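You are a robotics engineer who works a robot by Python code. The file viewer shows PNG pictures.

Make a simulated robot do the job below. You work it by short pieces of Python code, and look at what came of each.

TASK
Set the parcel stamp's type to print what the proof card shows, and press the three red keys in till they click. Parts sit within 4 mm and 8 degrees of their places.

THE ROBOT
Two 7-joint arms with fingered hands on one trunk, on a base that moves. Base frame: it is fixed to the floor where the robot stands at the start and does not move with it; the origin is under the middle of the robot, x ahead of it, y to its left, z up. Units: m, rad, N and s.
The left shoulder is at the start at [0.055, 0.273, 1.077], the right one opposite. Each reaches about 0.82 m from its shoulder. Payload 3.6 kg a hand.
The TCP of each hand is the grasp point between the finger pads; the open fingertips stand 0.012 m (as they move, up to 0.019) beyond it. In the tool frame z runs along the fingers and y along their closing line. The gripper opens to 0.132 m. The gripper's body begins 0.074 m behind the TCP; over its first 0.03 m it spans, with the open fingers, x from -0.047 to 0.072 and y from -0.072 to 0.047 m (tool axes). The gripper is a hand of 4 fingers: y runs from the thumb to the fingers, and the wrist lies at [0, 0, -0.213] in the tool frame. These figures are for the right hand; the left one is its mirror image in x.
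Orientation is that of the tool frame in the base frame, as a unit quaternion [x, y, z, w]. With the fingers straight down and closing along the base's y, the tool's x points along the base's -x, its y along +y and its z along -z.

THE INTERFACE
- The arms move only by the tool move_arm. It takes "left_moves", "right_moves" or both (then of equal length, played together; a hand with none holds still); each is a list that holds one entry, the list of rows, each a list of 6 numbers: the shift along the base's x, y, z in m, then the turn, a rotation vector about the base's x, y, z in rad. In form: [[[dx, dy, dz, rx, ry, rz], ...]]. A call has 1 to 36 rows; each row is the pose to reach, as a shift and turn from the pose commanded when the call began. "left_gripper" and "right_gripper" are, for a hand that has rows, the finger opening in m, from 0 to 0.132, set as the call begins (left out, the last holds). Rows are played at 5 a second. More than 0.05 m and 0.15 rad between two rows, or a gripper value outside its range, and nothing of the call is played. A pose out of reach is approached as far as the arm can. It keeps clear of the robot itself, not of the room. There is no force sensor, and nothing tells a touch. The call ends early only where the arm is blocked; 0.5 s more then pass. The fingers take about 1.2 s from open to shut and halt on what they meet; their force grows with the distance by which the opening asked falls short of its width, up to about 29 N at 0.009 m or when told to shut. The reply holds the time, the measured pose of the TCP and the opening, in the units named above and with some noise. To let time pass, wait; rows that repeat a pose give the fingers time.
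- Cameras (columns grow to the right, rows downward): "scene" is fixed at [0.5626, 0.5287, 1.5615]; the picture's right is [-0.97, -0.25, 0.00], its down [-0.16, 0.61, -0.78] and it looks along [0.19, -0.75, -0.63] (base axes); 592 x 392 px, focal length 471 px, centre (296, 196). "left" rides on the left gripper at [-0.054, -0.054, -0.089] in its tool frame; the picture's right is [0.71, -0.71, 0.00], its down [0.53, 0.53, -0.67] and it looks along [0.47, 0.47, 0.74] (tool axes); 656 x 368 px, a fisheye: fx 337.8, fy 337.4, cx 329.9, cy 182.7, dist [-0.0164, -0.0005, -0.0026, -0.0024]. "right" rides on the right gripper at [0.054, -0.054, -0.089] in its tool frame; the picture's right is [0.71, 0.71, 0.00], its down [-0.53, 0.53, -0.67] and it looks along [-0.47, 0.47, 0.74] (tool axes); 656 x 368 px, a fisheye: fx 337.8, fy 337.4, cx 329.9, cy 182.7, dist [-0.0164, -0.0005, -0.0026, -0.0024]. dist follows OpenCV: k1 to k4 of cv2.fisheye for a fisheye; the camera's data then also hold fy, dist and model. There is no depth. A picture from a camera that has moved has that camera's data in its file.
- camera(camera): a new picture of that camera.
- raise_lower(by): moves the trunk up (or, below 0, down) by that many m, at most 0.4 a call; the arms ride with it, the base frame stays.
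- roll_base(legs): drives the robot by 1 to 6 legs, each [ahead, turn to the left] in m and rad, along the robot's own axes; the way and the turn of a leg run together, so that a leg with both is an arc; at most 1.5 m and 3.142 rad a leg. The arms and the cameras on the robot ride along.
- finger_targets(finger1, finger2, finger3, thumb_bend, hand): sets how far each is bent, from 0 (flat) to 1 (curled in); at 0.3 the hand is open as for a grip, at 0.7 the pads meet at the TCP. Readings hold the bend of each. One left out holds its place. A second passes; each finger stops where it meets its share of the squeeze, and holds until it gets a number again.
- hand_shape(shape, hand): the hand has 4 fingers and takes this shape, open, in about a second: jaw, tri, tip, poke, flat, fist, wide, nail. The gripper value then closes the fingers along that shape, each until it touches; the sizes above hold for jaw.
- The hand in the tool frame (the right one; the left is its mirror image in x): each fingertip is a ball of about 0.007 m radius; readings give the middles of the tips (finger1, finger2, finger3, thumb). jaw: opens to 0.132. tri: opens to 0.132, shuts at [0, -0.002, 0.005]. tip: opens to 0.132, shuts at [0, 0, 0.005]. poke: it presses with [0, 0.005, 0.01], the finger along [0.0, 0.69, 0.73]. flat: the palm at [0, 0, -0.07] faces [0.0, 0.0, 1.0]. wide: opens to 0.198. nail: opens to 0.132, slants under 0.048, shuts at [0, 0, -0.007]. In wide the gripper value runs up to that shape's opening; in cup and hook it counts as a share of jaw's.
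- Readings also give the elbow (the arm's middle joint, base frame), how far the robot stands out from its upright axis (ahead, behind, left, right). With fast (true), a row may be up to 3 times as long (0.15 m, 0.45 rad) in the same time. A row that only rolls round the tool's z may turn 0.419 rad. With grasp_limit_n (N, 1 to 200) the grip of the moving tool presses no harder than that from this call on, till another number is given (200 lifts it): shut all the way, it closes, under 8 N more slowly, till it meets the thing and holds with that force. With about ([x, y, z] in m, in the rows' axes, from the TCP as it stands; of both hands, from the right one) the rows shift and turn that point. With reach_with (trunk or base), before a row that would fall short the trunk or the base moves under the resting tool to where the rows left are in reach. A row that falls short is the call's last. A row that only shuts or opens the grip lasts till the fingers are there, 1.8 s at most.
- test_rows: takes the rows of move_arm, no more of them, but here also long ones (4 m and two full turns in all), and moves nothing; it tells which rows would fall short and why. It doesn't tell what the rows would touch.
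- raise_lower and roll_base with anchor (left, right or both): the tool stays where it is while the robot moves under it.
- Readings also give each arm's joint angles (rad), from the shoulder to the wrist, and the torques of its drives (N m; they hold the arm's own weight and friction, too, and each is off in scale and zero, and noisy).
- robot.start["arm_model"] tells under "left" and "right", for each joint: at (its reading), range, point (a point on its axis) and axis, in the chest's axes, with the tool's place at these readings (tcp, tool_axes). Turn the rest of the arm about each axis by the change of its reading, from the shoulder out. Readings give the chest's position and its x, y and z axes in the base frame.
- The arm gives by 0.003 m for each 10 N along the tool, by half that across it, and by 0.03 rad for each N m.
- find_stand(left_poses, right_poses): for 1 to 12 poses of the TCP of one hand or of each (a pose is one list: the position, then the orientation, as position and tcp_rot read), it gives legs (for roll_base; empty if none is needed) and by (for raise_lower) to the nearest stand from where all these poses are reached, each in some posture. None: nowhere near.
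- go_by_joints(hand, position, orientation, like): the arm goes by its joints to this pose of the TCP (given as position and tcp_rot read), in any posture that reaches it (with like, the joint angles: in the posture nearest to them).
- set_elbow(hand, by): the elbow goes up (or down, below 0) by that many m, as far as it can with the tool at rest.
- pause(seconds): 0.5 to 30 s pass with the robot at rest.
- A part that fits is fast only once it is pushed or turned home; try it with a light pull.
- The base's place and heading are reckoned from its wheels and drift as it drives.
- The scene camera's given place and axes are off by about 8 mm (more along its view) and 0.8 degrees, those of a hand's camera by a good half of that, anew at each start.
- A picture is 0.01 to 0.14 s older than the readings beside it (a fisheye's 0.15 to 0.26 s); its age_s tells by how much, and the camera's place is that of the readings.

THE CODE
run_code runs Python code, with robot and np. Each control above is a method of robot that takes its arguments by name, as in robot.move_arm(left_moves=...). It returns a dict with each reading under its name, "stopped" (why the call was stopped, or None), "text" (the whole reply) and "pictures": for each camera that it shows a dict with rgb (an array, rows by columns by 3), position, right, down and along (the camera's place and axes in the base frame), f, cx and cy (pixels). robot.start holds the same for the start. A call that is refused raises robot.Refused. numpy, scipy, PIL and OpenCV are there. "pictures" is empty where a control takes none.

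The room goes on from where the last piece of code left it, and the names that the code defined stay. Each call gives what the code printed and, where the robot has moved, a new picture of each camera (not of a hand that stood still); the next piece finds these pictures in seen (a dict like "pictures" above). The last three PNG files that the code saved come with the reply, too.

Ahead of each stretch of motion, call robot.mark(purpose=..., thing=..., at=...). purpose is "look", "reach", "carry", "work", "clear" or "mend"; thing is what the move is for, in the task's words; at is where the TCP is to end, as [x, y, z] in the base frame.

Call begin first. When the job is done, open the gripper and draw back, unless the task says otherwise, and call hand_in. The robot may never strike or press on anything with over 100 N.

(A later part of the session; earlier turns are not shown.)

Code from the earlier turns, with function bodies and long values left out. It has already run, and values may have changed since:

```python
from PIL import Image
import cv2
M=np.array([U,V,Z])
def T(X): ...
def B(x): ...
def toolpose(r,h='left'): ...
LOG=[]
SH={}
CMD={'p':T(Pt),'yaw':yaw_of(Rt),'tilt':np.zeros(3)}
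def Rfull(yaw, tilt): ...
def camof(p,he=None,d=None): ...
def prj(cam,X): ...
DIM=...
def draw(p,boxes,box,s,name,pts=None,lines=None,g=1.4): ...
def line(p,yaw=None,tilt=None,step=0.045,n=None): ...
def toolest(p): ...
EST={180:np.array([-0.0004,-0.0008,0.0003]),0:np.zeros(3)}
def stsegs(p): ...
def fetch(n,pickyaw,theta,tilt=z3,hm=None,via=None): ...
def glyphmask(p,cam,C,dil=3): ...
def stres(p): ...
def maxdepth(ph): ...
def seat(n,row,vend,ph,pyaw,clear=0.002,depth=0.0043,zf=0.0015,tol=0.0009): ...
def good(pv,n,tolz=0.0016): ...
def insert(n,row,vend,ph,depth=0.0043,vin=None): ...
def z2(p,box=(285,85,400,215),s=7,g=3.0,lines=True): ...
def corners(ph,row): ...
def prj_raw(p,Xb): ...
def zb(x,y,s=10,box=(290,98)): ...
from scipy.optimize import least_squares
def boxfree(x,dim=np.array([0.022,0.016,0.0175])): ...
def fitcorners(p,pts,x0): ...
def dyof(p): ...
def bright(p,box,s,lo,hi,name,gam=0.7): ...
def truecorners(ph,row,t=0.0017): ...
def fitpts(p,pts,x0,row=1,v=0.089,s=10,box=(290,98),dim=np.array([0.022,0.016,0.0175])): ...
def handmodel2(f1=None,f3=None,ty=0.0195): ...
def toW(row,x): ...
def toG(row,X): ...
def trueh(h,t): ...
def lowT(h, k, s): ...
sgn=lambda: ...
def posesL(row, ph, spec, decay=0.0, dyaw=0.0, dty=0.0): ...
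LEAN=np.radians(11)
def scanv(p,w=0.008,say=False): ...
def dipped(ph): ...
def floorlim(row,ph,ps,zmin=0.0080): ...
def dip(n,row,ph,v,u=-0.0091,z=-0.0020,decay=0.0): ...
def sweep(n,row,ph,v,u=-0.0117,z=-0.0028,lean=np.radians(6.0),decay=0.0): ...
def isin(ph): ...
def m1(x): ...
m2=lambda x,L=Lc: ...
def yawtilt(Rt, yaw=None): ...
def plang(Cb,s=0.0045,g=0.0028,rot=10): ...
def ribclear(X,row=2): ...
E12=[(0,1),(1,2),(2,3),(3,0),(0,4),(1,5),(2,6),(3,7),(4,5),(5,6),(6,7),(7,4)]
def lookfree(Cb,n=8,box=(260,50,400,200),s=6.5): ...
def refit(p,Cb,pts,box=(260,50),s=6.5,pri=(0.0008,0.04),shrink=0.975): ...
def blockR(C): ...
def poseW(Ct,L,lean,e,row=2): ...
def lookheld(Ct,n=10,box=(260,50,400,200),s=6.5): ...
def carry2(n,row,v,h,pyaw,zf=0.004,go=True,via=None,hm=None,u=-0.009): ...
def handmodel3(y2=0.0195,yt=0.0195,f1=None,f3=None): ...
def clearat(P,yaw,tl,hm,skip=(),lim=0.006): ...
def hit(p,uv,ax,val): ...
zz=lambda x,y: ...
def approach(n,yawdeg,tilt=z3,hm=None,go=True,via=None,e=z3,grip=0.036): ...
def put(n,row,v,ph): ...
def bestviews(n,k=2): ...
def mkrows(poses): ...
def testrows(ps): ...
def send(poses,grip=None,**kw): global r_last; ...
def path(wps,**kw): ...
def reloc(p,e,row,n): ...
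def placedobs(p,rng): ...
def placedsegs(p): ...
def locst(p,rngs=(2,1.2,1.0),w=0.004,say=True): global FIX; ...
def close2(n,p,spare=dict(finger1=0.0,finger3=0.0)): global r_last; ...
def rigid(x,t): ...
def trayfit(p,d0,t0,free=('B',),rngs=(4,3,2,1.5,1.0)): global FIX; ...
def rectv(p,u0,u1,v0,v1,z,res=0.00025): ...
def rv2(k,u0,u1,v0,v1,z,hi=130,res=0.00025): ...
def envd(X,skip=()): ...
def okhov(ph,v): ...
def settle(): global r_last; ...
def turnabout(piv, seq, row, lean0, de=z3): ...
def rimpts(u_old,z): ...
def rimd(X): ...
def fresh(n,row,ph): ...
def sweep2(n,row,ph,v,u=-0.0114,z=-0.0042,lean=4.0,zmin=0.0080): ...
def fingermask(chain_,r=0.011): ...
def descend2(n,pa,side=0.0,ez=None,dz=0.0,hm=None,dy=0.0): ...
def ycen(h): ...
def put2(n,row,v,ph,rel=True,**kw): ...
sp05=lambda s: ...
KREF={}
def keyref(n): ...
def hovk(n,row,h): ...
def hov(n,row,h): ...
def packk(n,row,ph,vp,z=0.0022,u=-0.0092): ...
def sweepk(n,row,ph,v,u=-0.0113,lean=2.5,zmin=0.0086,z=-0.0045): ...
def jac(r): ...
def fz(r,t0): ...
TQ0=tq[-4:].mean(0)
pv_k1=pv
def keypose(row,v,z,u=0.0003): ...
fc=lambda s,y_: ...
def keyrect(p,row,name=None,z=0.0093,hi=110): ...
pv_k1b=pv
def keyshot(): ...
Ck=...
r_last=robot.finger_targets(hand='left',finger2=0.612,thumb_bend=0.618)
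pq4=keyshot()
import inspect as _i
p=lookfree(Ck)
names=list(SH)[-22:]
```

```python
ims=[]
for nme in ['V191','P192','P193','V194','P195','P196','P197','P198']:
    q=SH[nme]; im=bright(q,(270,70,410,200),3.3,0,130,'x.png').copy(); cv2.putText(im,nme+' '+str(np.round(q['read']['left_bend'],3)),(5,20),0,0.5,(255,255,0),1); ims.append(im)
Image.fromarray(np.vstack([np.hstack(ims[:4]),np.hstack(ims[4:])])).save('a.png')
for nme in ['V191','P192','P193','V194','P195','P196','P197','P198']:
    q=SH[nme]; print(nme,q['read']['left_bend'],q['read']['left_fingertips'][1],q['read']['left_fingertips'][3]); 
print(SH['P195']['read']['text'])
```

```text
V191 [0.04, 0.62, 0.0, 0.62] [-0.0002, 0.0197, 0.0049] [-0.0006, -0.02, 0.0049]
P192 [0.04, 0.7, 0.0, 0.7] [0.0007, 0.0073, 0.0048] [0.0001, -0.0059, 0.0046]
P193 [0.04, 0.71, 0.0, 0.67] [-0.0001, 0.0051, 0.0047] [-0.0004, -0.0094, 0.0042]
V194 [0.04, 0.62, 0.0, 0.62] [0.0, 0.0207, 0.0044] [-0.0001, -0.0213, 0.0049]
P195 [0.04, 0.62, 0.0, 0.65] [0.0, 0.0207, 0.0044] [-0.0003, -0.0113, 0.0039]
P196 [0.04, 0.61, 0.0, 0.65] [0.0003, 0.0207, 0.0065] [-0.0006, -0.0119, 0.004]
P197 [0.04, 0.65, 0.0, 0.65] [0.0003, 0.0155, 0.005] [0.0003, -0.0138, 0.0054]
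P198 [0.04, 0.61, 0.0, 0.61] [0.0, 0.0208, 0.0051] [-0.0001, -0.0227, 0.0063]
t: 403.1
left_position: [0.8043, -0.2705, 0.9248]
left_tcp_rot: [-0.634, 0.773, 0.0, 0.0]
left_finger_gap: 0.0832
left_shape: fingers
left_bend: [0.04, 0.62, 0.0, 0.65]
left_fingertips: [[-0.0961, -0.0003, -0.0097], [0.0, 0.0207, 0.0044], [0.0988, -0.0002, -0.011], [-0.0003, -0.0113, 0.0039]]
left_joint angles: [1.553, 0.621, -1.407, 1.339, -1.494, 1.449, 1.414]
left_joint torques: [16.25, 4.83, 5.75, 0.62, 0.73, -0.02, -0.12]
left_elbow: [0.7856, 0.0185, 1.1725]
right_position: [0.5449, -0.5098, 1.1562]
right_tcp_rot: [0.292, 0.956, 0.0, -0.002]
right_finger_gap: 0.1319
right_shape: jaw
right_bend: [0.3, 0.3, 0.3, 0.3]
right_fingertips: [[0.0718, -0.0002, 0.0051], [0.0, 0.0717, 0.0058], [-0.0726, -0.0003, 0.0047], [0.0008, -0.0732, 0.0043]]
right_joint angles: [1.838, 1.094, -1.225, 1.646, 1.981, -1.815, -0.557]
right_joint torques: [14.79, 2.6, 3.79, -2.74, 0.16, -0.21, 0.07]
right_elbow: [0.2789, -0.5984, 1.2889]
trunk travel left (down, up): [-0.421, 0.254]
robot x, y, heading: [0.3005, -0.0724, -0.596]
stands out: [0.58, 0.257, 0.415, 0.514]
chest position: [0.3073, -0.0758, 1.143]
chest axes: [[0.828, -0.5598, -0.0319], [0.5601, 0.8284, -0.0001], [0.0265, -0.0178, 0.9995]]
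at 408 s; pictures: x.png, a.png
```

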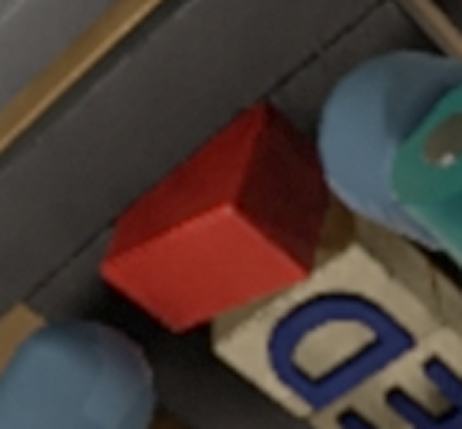

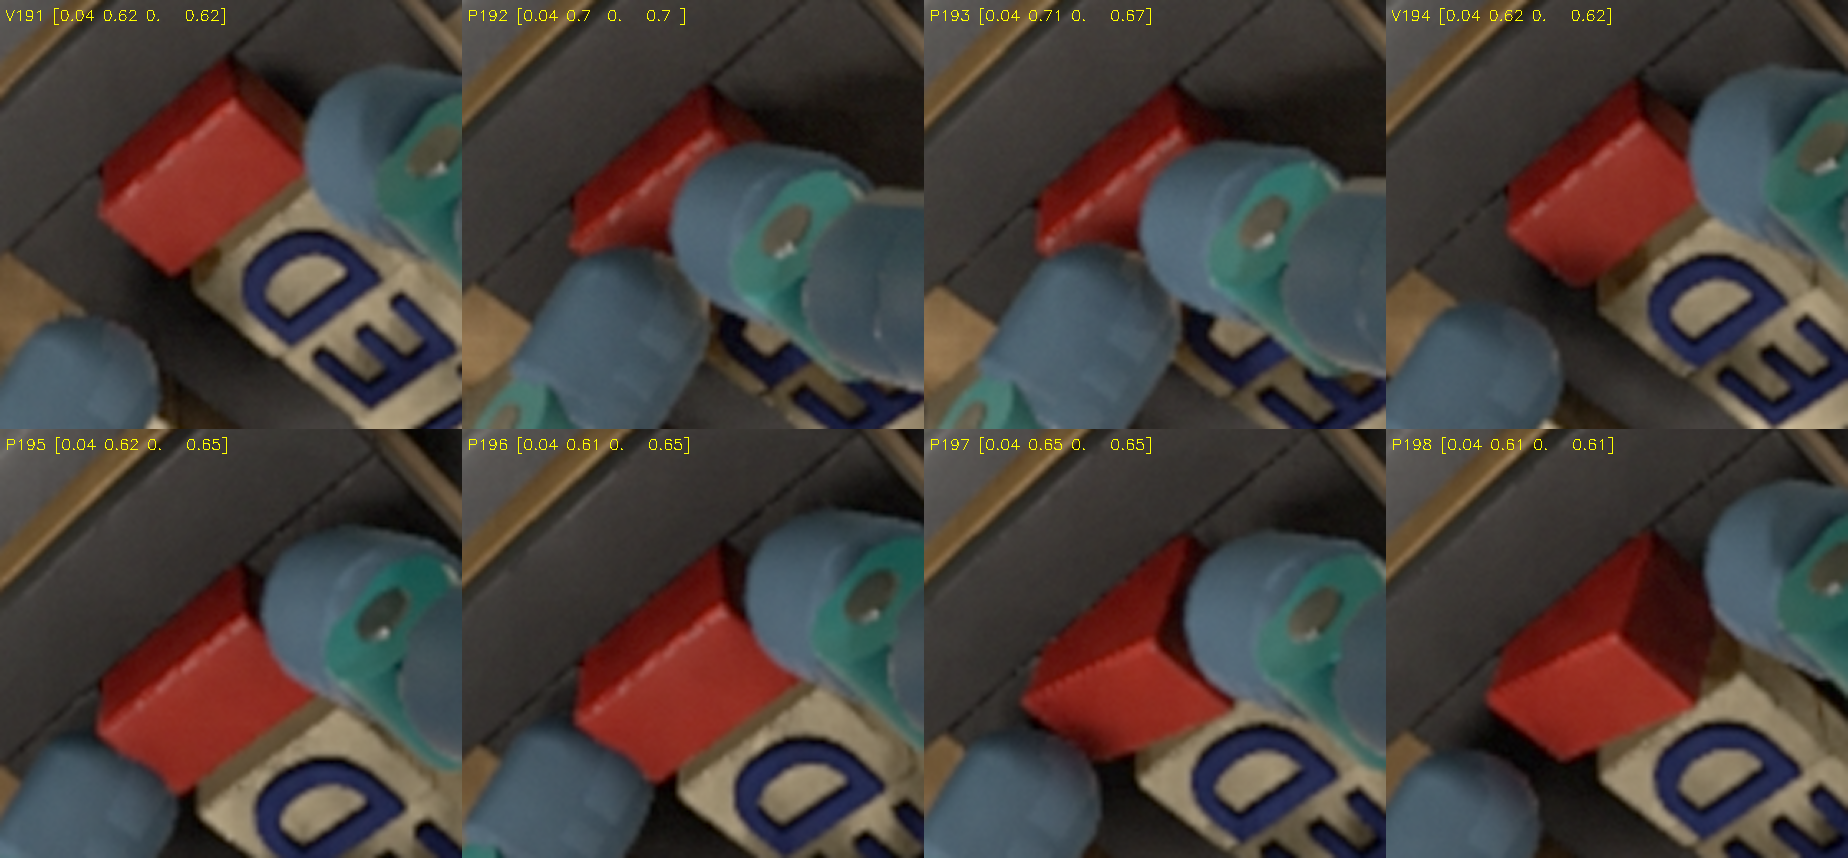

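```python
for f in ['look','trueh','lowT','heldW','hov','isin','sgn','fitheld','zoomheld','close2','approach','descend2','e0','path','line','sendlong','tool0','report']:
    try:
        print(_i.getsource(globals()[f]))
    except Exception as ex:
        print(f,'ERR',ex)
print(DIM,KREF,EST,LEAN)
print(np.round(toG(1,Ck)*1e3,1))
```

```text
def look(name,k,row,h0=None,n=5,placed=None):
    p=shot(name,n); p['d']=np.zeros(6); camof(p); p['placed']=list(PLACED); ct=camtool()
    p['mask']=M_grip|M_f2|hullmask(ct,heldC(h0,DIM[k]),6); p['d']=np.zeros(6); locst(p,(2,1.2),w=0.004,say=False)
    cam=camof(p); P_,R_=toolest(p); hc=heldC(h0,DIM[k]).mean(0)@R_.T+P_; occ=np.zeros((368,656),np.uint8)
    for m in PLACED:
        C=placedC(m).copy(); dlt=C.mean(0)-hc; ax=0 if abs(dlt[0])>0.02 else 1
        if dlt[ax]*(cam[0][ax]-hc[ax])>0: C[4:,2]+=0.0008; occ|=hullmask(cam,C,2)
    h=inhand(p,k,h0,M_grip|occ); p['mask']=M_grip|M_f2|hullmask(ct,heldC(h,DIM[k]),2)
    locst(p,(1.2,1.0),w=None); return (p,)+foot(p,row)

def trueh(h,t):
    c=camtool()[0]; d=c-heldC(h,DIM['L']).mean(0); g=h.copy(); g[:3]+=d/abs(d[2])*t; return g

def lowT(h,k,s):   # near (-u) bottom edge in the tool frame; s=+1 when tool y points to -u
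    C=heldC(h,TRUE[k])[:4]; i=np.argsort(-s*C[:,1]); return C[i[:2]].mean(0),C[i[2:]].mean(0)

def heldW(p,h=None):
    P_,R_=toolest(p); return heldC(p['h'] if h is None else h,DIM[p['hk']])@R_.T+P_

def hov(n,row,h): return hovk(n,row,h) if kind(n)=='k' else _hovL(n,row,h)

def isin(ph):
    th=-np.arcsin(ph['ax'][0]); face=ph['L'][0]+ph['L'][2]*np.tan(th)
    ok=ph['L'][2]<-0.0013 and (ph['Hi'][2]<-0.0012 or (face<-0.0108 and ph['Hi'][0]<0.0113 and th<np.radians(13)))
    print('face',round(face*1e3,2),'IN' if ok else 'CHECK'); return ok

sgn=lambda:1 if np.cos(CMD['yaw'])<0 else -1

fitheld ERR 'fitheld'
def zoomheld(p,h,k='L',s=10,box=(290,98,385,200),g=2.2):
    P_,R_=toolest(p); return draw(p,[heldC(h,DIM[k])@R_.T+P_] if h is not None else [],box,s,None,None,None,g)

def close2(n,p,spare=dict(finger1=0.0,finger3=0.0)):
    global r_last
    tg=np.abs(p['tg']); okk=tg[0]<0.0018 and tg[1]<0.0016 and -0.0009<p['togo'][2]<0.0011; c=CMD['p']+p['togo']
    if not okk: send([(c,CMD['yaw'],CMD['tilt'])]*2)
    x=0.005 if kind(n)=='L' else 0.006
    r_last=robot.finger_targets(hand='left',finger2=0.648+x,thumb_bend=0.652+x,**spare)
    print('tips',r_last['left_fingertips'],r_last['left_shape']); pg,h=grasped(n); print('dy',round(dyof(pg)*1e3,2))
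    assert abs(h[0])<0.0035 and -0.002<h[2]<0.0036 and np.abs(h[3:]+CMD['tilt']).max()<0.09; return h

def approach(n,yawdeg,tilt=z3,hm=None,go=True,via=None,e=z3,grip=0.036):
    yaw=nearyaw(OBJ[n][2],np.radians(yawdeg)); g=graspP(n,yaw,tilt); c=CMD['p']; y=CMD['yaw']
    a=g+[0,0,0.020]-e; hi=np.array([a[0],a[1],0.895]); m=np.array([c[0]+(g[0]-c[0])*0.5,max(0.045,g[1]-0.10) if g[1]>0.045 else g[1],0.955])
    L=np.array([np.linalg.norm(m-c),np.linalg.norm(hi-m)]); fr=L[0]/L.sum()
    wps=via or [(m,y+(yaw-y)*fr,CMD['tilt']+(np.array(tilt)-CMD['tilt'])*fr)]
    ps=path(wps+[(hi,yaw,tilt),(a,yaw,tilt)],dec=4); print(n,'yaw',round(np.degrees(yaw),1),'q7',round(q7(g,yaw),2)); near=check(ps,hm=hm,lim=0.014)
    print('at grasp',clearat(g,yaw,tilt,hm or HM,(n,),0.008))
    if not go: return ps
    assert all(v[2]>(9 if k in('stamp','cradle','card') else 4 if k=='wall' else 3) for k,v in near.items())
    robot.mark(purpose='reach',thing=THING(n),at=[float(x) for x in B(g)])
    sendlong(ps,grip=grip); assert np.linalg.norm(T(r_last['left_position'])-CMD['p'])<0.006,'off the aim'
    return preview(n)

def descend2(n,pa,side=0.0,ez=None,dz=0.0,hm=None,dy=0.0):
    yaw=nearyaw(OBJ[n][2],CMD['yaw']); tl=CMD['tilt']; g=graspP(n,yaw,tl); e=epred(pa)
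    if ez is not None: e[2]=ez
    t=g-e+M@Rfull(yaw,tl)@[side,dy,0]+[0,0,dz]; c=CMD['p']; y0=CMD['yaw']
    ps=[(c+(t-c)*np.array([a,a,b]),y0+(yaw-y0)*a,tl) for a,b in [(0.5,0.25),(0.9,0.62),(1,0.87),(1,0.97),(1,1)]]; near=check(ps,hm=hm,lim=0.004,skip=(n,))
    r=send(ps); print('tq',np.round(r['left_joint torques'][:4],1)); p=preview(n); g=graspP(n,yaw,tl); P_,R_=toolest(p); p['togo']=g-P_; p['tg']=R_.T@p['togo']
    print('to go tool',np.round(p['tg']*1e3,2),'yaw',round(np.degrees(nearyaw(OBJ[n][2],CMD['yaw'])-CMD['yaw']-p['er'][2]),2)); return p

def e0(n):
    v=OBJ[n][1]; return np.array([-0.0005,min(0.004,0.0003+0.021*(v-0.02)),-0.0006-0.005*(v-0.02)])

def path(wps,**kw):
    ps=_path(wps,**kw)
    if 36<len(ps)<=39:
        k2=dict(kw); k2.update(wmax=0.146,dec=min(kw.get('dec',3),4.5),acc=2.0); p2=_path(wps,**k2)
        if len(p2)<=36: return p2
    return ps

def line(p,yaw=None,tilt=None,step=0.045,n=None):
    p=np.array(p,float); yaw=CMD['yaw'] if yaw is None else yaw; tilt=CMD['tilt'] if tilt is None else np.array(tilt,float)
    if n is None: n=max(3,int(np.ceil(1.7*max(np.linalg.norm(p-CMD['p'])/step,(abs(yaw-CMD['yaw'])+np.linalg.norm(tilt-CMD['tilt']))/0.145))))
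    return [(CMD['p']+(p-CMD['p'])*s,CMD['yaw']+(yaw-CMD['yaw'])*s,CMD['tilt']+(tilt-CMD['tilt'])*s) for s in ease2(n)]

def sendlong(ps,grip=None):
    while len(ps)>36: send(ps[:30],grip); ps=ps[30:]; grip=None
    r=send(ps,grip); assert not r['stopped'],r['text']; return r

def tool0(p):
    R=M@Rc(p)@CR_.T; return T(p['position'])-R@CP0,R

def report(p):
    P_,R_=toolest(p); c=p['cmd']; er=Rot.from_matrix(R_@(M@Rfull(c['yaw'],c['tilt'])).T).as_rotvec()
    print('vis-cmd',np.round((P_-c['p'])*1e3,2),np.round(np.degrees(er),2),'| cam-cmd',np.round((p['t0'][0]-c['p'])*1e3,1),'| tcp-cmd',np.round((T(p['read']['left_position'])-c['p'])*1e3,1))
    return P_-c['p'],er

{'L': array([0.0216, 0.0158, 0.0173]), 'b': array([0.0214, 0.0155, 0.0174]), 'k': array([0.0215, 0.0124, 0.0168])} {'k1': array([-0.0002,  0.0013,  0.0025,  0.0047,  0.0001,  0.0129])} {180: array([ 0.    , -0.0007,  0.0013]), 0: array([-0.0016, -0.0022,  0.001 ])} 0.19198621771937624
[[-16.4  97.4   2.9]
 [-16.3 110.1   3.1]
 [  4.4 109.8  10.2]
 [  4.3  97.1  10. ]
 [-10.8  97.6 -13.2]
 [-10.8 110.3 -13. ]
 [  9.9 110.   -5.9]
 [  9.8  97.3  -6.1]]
at 408 s; pictures: none, as the robot has not moved
```

```python
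P_,R_=toolest(p); e=P_-CMD['p']; y=CMD['yaw']
tl=np.array([np.radians(10),0,0]); tg=toW(1,[-0.0036,0.1057,0.0165])
robot.mark(purpose='mend',thing='red key',at=[float(x) for x in B(tg)])
ee=e*np.array([0.5,1,0.8]); ps=line(tg-ee,y,tl,n=4)
tp=np.array(r_last['left_fingertips'])[[1,3]]
for P1,y1,t1 in ps: print(np.round(toG(1,tp@(M@Rfull(y1,t1)).T+P1+ee)*1e3,1).tolist())
send(ps); settle()
Ck2=Ck+np.array([0.0027,0.0023,0.0052])
p=lookfree(Ck2); P_,R_=toolest(p)
print('tool',np.round(toG(1,P_)*1e3,1),'tips',np.round(toG(1,np.array(r_last['left_fingertips'])[[1,3]]@R_.T+P_)*1e3,1).tolist(),'fz',fz(r_last,TQ0))
```

```text
[[-21.2, 105.1, 12.1], [22.3, 105.2, 12.4]]
[[-22.2, 105.4, 10.1], [21.2, 105.5, 13.3]]
[[-23.0, 105.6, 8.3], [20.1, 105.7, 14.0]]
[[-23.2, 105.7, 7.9], [19.8, 105.8, 14.2]]
t 408.8 n 4 at [ 0.8376 -0.1093  0.9282] err mm [ 0.9 -0.8 -1.7] deg [-0.14  0.03 -0.14] gap 0.085 
loc rms 0.2 460 sd [0.09 0.11 0.17] vis-cmd [-0.38 -0.79 -0.83] [-0.    0.48  0.07] | cam-cmd [-0.8 -1.1 -1.1] | tcp-cmd [ 0.6 -0.8 -1.7]
tool [ -3.2 105.2  16.9] tips [[-22.9, 105.2, 8.4], [20.2, 105.4, 14.4]] fz 1.632669558007022
at 409 s; pictures: scene, left, a.png, b.png
```

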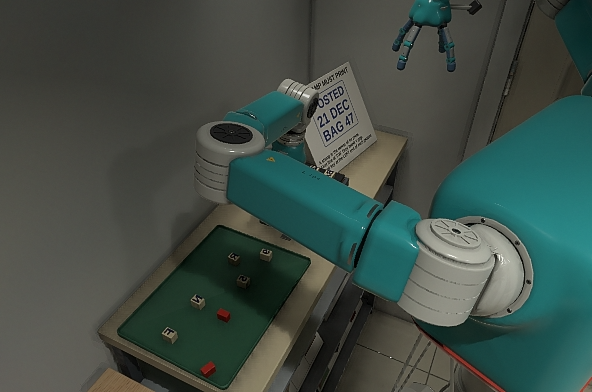

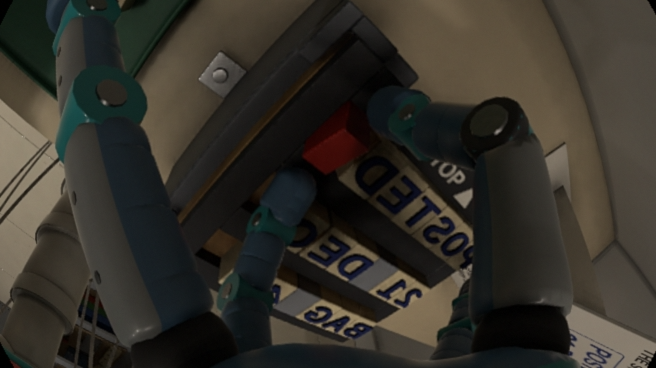

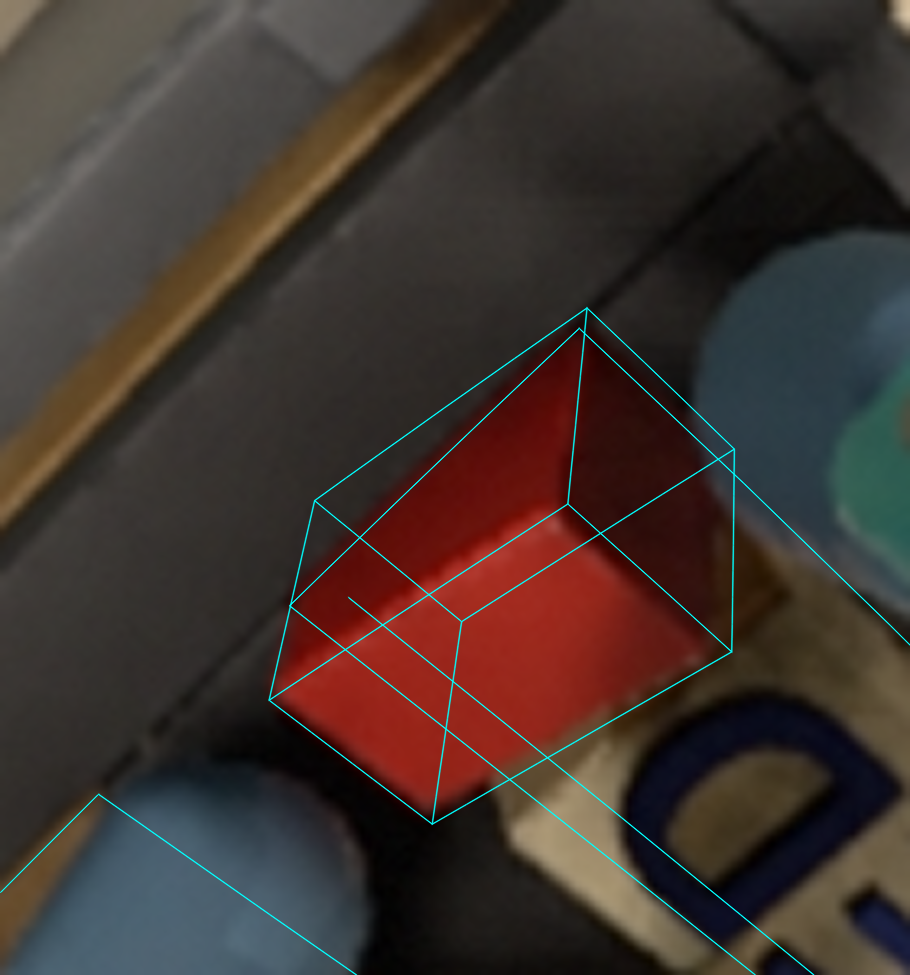

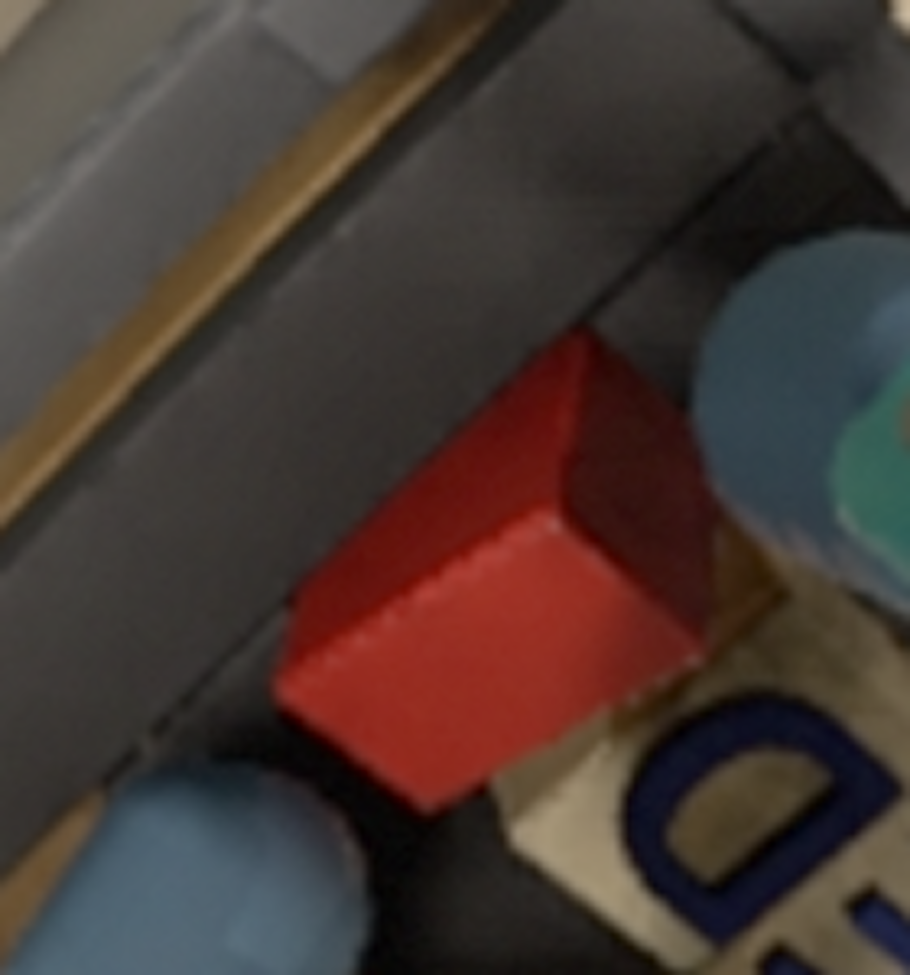

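```python
zs=[n_ for n_ in SH if n_.startswith('Z')][-2:]; print(zs)
v1,v2=SH[zs[0]],SH[zs[1]]
pts1=[(261,660),(415,787),(677,673),(515,530),(585,323),(290,577)]; pts2=[(270,688),(430,815),(709,655),(555,510),(580,322),(294,600)]
for a,b in zip(pts1,pts2):
    o1=zb(*a,s=6.5,box=(260,50)); o2=zb(*b,s=6.5,box=(260,50))
    f=least_squares(lambda x:np.r_[prj(camof(v1),x[None]*1e-3)[0]-o1,prj(camof(v2),x[None]*1e-3)[0]-o2],toW(1,[0,0.105,0.008])*1e3)
    out=[np.round(toG(1,f.x*1e-3)*1e3,1),np.round(f.fun,2)]
    for vv,oo in ((v1,o1),(v2,o2)):
        g=least_squares(lambda x:prj(camof(vv),toW(1,[x[0]*1e-3,0.1121,x[1]*1e-3])[None])[0]-oo,[0,8.]); out.append(np.round(g.x,1))
    print(*out)
```

```text
['Z199', 'Z200']
[-13.9 111.8   6.1] [-0.06 -0.06  0.07  0.05] [-13.5   6.7] [-13.7   6.6]
[-13.7  99.6   7.1] [-0.02 -0.02  0.02  0.02] [-0.9 28. ] [-4.9 29.2]
[ 5.6 99.3 13.5] [ 0.26  0.26 -0.28 -0.23] [14.4 33.3] [10.5 34.9]
[  6.2 112.3  14.7] [ 0.54  0.53 -0.58 -0.49] [ 5.9 13.9] [ 6.3 15. ]
[ 11.9 112.5   0.5] [ 0.1   0.09 -0.1  -0.09] [11.6 -0.5] [11.8 -0.3]
[ -9.7 113.7   3.9] [-0.11 -0.11  0.12  0.1 ] [-11.7   0.4] [-11.1  -0. ]
at 409 s; pictures: none, as the robot has not moved
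```

```python
th_=np.radians(20.5); a_=np.array([-np.sin(th_),0,np.cos(th_)]); l_=np.array([np.cos(th_),0,np.sin(th_)])
nb=np.array([-0.0088,0.1057,-0.0079]); Ck=np.array([toW(1,nb+l_*0.022*i+a_*0.016*k+[0,0.0064*j,0]) for k in (1,0) for i,j in ((0,-1),(0,1),(1,1),(1,-1))])
c=CMD['p']+[-0.0002,0.0003,-0.0014]
send([(c,y,tl)]*2); settle()
p=lookfree(Ck); P_,R_=toolest(p)
print('tool',np.round(toG(1,P_)*1e3,1),'tips',np.round(toG(1,np.array(r_last['left_fingertips'])[[1,3]]@R_.T+P_)*1e3,1).tolist(),'fz',fz(r_last,TQ0))
```

```text
t 409.8 n 2 at [ 0.8367 -0.1084  0.929 ] err mm [ 0.2 -0.2  0.5] deg [-0.14  0.03 -0.14] gap 0.085 
loc rms 0.2 438 sd [0.09 0.11 0.17] vis-cmd [-0.89 -0.86  0.05] [0.05 0.34 0.01] | cam-cmd [-0.9 -1.8  0.9] | tcp-cmd [ 0.2 -0.2  0.4]
tool [ -3.9 105.5  16.4] tips [[-23.6, 105.5, 7.9], [19.5, 105.6, 14.0]] fz 0.739885284917452
at 410 s; pictures: scene, a.png, b.png
```

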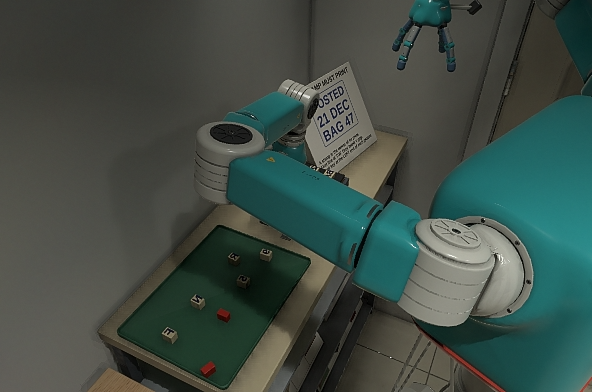

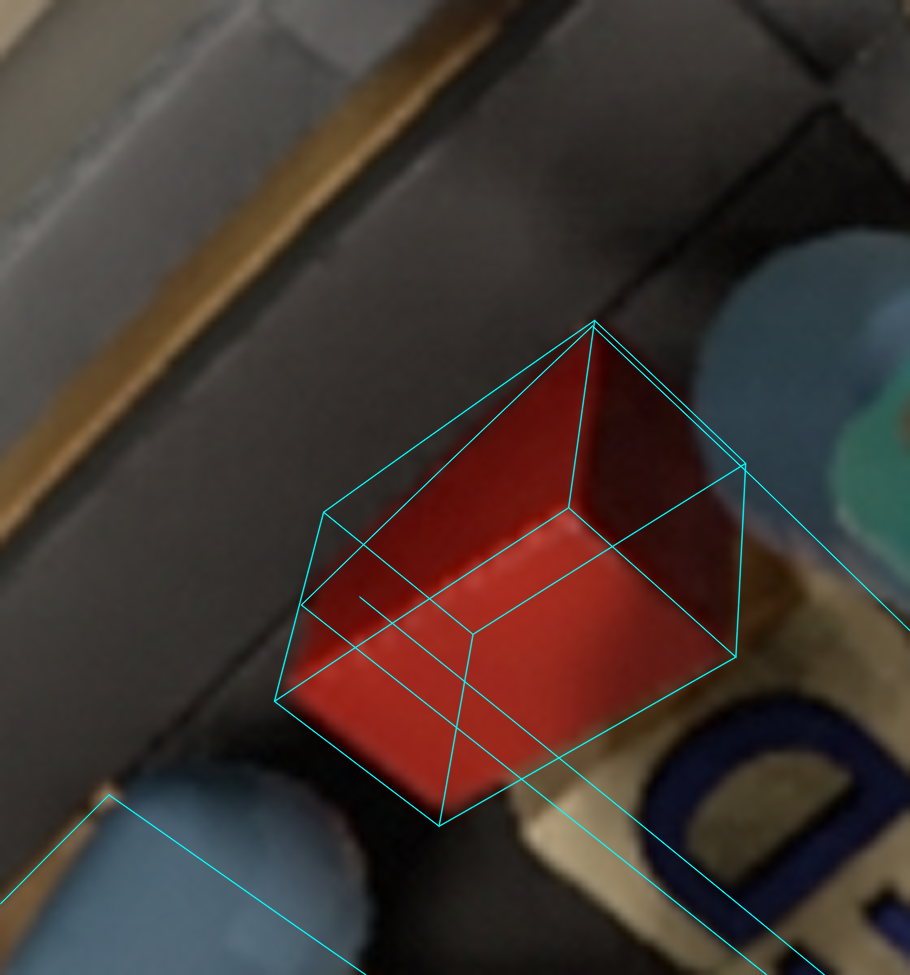

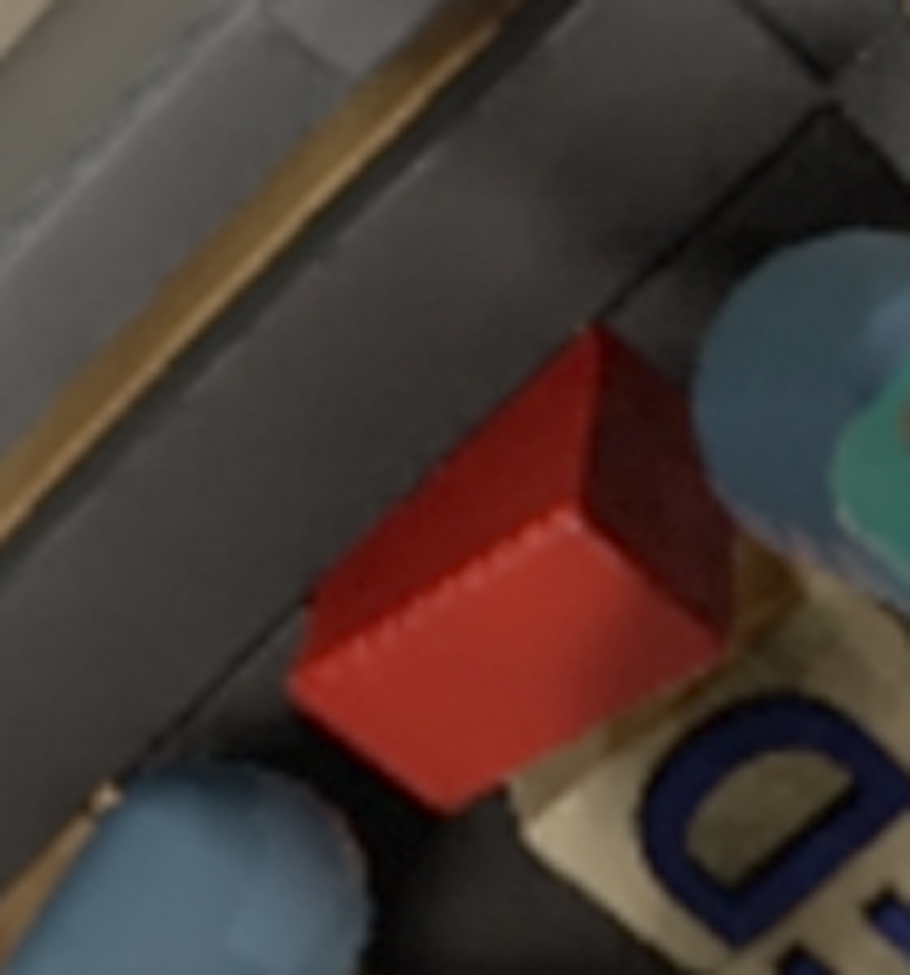

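```python
c=CMD['p']+[0.0003,0,-0.0008]
send([(c,y,tl)]*2)
r_last=robot.finger_targets(hand='left',finger2=0.654,thumb_bend=0.656)
p=lookfree(Ck); P_,R_=toolest(p)
print(r_last['left_fingertips'],'tool',np.round(toG(1,P_)*1e3,1),'tips',np.round(toG(1,np.array(r_last['left_fingertips'])[[1,3]]@R_.T+P_)*1e3,1).tolist(),'fz',fz(r_last,TQ0))
```

```text
t 411.2 n 2 at [ 0.8368 -0.1094  0.9273] err mm [-0.  -1.2 -0.4] deg [-0.07  0.13 -0.05] gap 0.085 
loc rms 0.2 432 sd [0.09 0.12 0.17] vis-cmd [ 0.2  -1.42  0.05] [-0.08  0.36  0.16] | cam-cmd [ 1.5 -1.1  2.1] | tcp-cmd [ 0.4 -1.7  0.4]
[[-0.0961, -0.0003, -0.0097], [-0.0004, 0.0174, 0.0052], [0.0988, -0.0002, -0.011], [-0.0002, -0.0121, 0.0026]] tool [ -2.5 104.9  15.6] tips [[-18.8, 105.2, 7.5], [9.9, 105.1, 15.0]] fz 2.9530815402489545
at 413 s; pictures: scene, a.png, b.png
```

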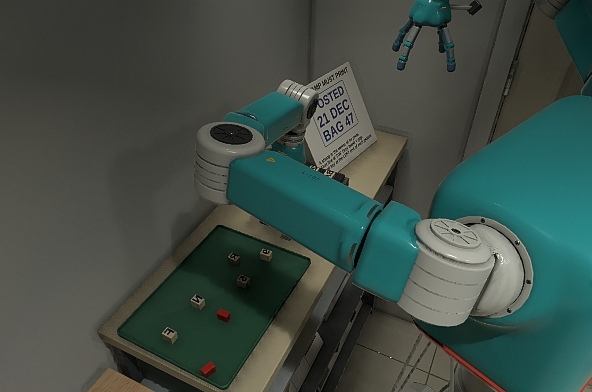

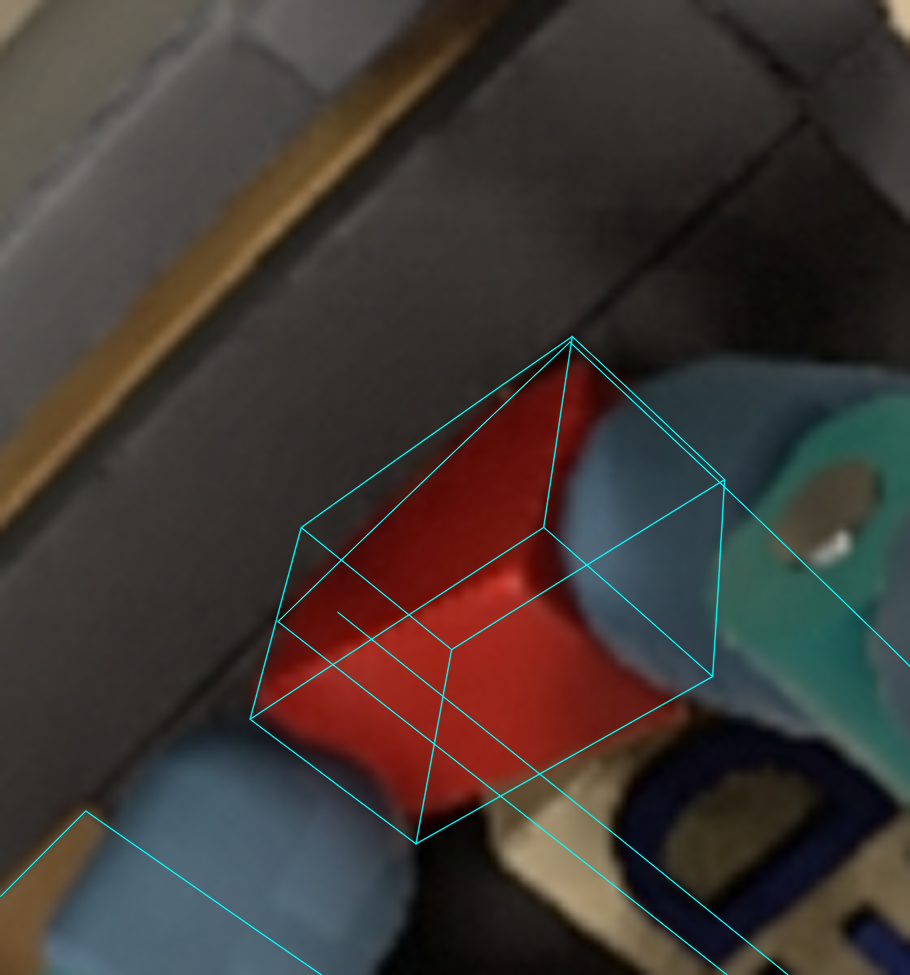

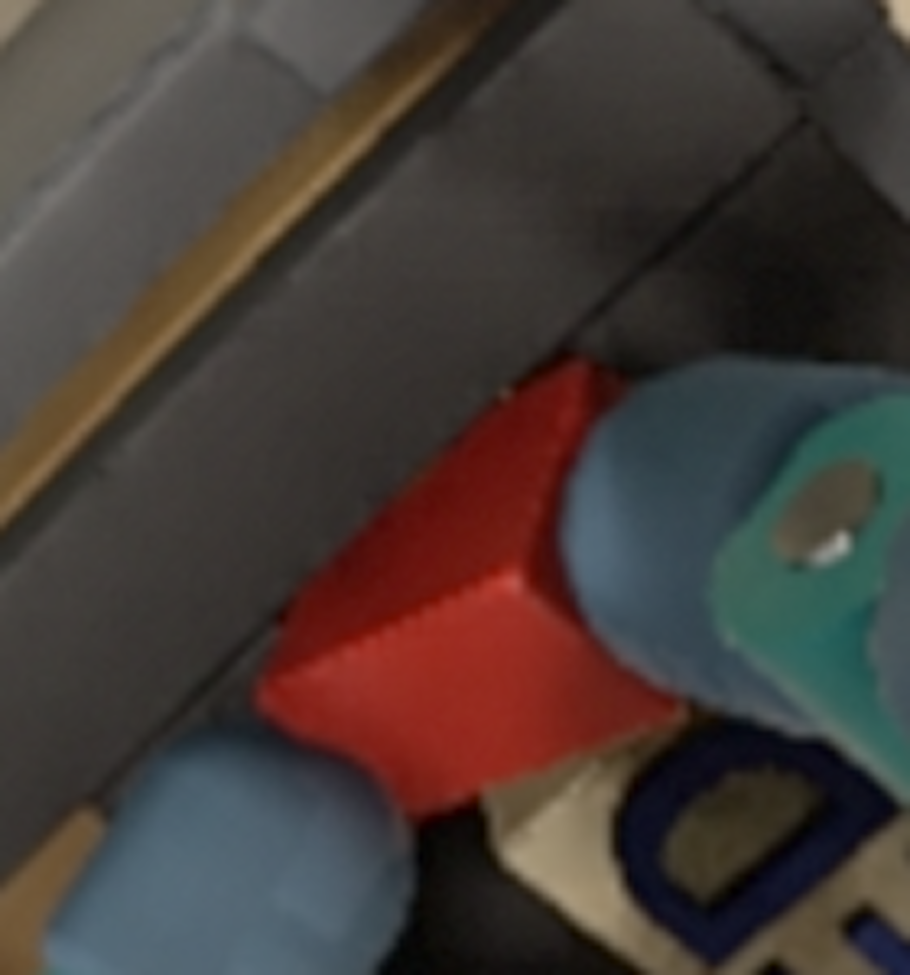

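```python
def onplane(vv,a,v=0.1121,row=1,s=6.5,box=(260,50)):
    oo=zb(*a,s=s,box=box); g=least_squares(lambda x:prj(camof(vv),toW(row,[x[0]*1e-3,v,x[1]*1e-3])[None])[0]-oo,[0,8.]); return np.round(g.x,1)
for a in [(255,692),(520,578),(578,354),(283,612)]: print(a,onplane(p,a),onplane(p,a,0.1116))
print(onplane(p,(692,708),0.0993),onplane(p,(420,824),0.0993))
Ck3=fitpts(p,{0:(418,826),1:(253,693),2:(522,577),3:(694,708),6:(579,352)},[0,0,-0.005,0,-0.45,0],row=1,v=0.1057,s=6.5,box=(260,50),dim=np.array([0.0213,0.0122,0.016]))
```

```text
(255, 692) [-13.8   5. ] [-14.3   3.9]
(520, 578) [ 4.1 17.2] [ 3.8 16.2]
(578, 354) [11.7  2.2] [11.5  1. ]
(283, 612) [-11.   -0.4] [-11.5  -1.6]
[ 4.5 15.8] [-13.8   5.8]
[ 3.18  0.35 -3.02] [  1.4912 -30.5351   0.6054] [-0.53 -1.1   0.44  2.    0.06 -0.47 -0.93  0.15  0.98 -0.57]
[[-14.   99.4   5.2]
 [-14.2 111.6   5.5]
 [  4.1 111.8  16.3]
 [  4.3  99.6  16. ]
 [ -5.9  99.9  -8.6]
 [ -6.1 112.1  -8.3]
 [ 12.2 112.2   2.5]
 [ 12.5 100.    2.3]]
tool [ -2.51 104.9   15.58]
tips [[-18.8 105.2   7.5]
 [  9.9 105.1  15. ]]
at 413 s; pictures: none, as the robot has not moved
```

```python
r_last=robot.finger_targets(hand='left',finger2=0.616,thumb_bend=0.616); tp=np.array(r_last['left_fingertips'])[[1,3]]; print(tp)
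e=P_-CMD['p']; tl=np.array([np.radians(4),0,0]); tg=toW(1,[-0.0028,0.1056,0.0142]); ee=np.array([0,-0.001,-0.0001])
ps=line(tg-ee,y,tl,n=3)
for P1,y1,t1 in ps: print(np.round(toG(1,tp@(M@Rfull(y1,t1)).T+P1+ee)*1e3,1).tolist())
p=lookfree(Ck); P_,R_=toolest(p)
```

```text
[[ 0.0001  0.0165  0.0053]
 [-0.0002 -0.02    0.0042]]
[[-18.3, 105.3, 7.5], [17.6, 105.6, 13.7]]
[[-18.8, 105.4, 7.7], [17.5, 105.7, 12.0]]
[[-18.9, 105.5, 7.8], [17.4, 105.8, 11.4]]
loc rms 0.19 450 sd [0.09 0.11 0.17] vis-cmd [-0.66 -1.52 -0.02] [-0.15  0.5  -0.07] | cam-cmd [ 0.8 -0.4  1.2] | tcp-cmd [ 0.6 -0.7  0.3]
at 414 s; pictures: scene, a.png, b.png
```

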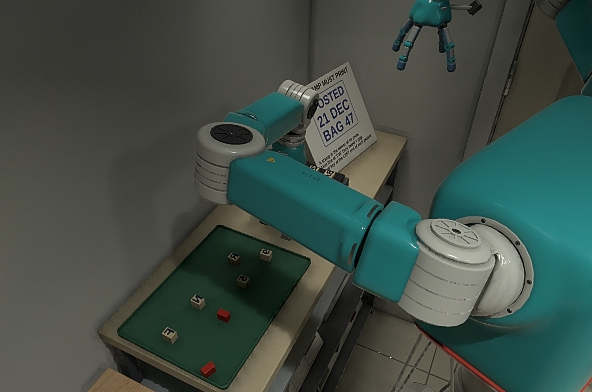

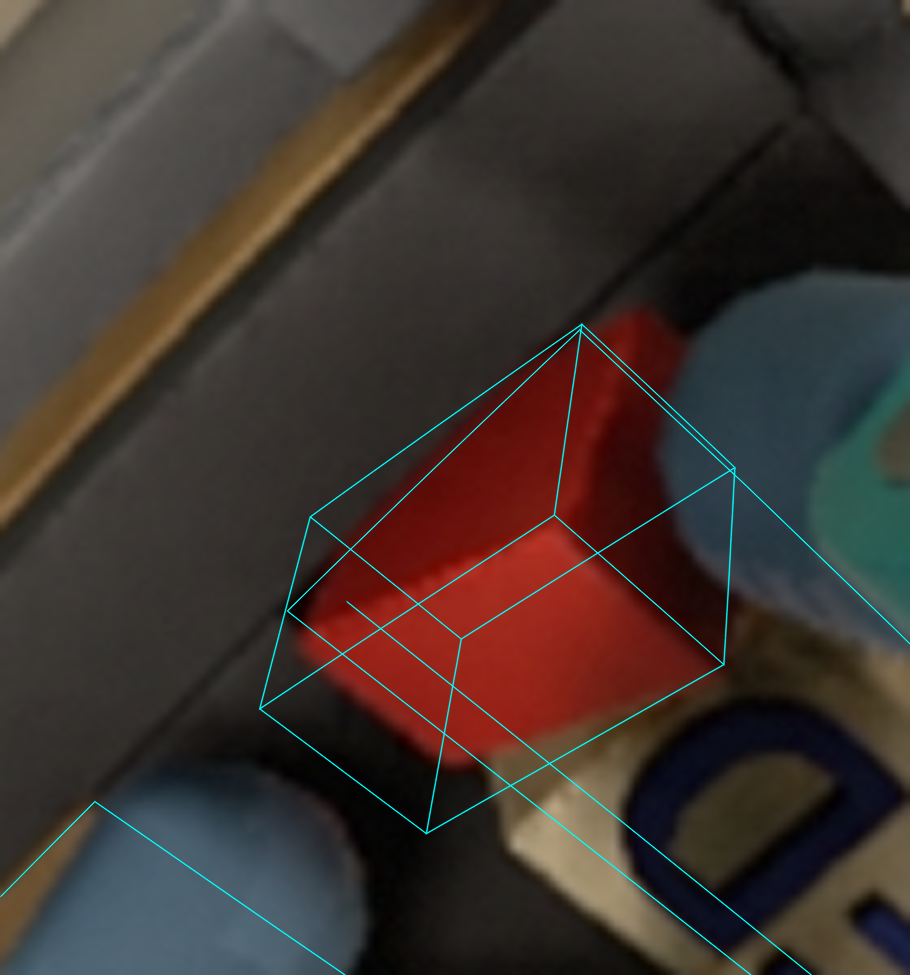

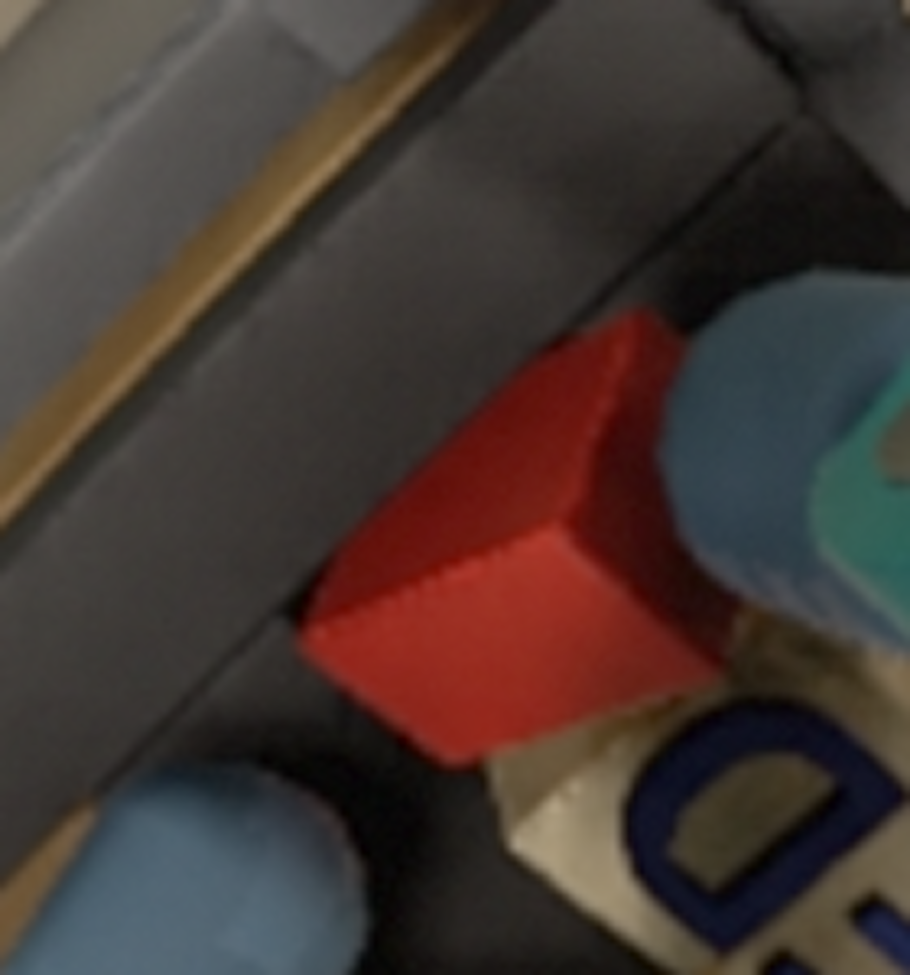

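```python
print(p['r']['left_fingertips'],p['r']['left_bend'],p['r']['t'])
for a in [(297,636),(558,522),(640,308)]: print(a,onplane(p,a),onplane(p,a,0.1116))
Ck=fitpts(p,{0:(455,770),1:(296,636),2:(558,522),3:(730,672),6:(641,307)},[0,0,-0.005,0,-0.45,0],row=1,v=0.1057,s=6.5,box=(260,50),dim=np.array([0.0213,0.0122,0.016]))
```

```text
Traceback (most recent call last):
  File "code275", line 1, in <module>
    print(p['r']['left_fingertips'],p['r']['left_bend'],p['r']['t'])
          ~~~~~~^^^^^^^^^^^^^^^^^^^
KeyError: 'left_fingertips'
at 414 s; pictures: none, as the robot has not moved
```

```python
for a in [(297,636),(558,522),(640,308)]: print(a,onplane(p,a),onplane(p,a,0.1116))
Ck=fitpts(p,{0:(455,770),1:(296,636),2:(558,522),3:(730,672),6:(641,307)},[0,0,-0.005,0,-0.45,0],row=1,v=0.1057,s=6.5,box=(260,50),dim=np.array([0.0213,0.0122,0.016]))
draw(p,[],(260,50,400,200),6.5,'a.png',None,[(Ck[a],Ck[b]) for a,b in E12]+stsegs(p),g=2.2)
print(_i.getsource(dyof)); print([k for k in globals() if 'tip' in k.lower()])
```

```text
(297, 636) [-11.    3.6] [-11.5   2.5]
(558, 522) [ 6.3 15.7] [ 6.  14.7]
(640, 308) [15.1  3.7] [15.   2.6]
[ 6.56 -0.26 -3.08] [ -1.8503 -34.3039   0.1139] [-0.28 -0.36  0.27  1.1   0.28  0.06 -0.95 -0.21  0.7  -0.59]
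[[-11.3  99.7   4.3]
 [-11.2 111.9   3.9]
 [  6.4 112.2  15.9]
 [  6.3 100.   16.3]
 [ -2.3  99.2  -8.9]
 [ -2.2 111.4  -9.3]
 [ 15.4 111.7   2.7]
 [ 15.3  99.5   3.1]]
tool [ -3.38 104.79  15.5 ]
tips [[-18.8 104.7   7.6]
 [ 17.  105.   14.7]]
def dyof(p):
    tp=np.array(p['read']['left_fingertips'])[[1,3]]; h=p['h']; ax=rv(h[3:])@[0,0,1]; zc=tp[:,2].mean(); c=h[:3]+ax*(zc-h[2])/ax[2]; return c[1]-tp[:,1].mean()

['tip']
at 414 s; pictures: a.png
```

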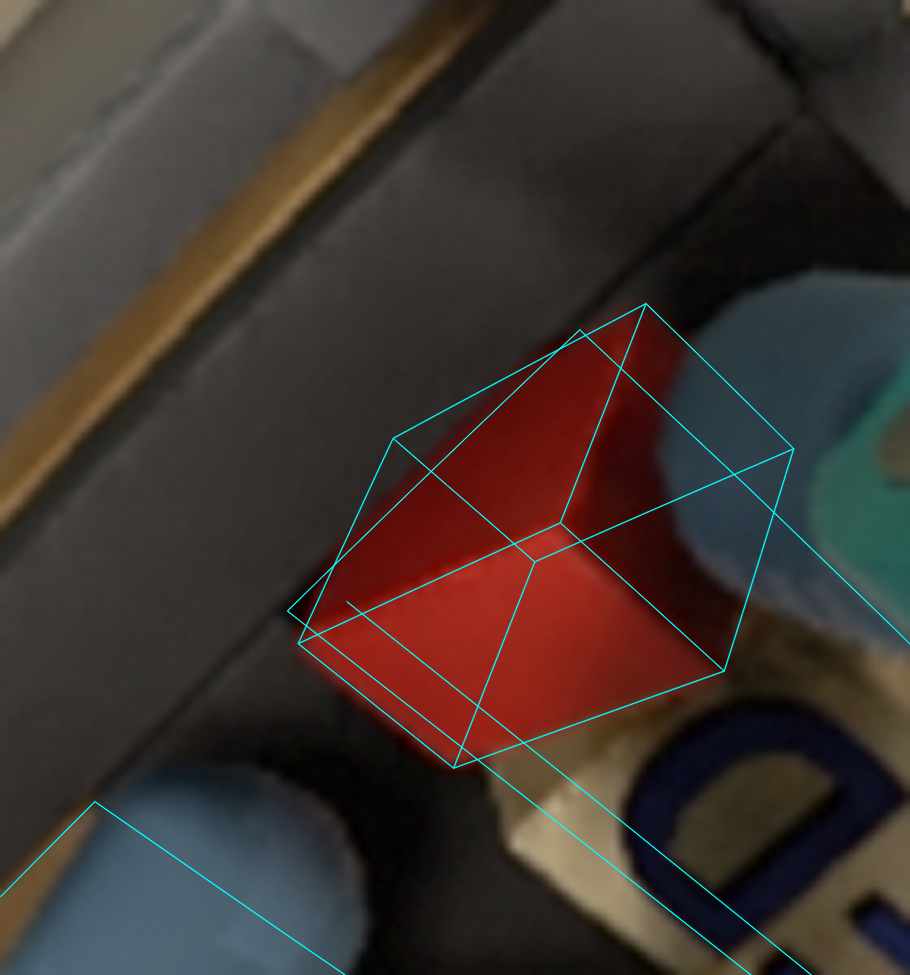

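```python
r_last=robot.finger_targets(hand='left',thumb_bend=0.630); tp=np.array(r_last['left_fingertips'])[[1,3]]; print(tp)
p=lookfree(Ck); P_,R_=toolest(p)
print('tool',np.round(toG(1,P_)*1e3,1),'tips',np.round(toG(1,tp@R_.T+P_)*1e3,1).tolist(),'fz',fz(r_last,TQ0))
```

```text
[[-0.0001  0.016   0.005 ]
 [-0.0003 -0.017   0.0033]]
loc rms 0.18 451 sd [0.09 0.12 0.17] vis-cmd [ 0.36 -1.4  -0.65] [-0.17  0.41 -0.06] | cam-cmd [ 0.5 -0.5  1.6] | tcp-cmd [ 0.4 -0.6  0.7]
tool [ -2.4 104.9  14.9] tips [[-17.3, 105.0, 7.3], [15.0, 105.2, 14.4]] fz 3.186621564093564
at 415 s; pictures: scene, a.png, b.png
```

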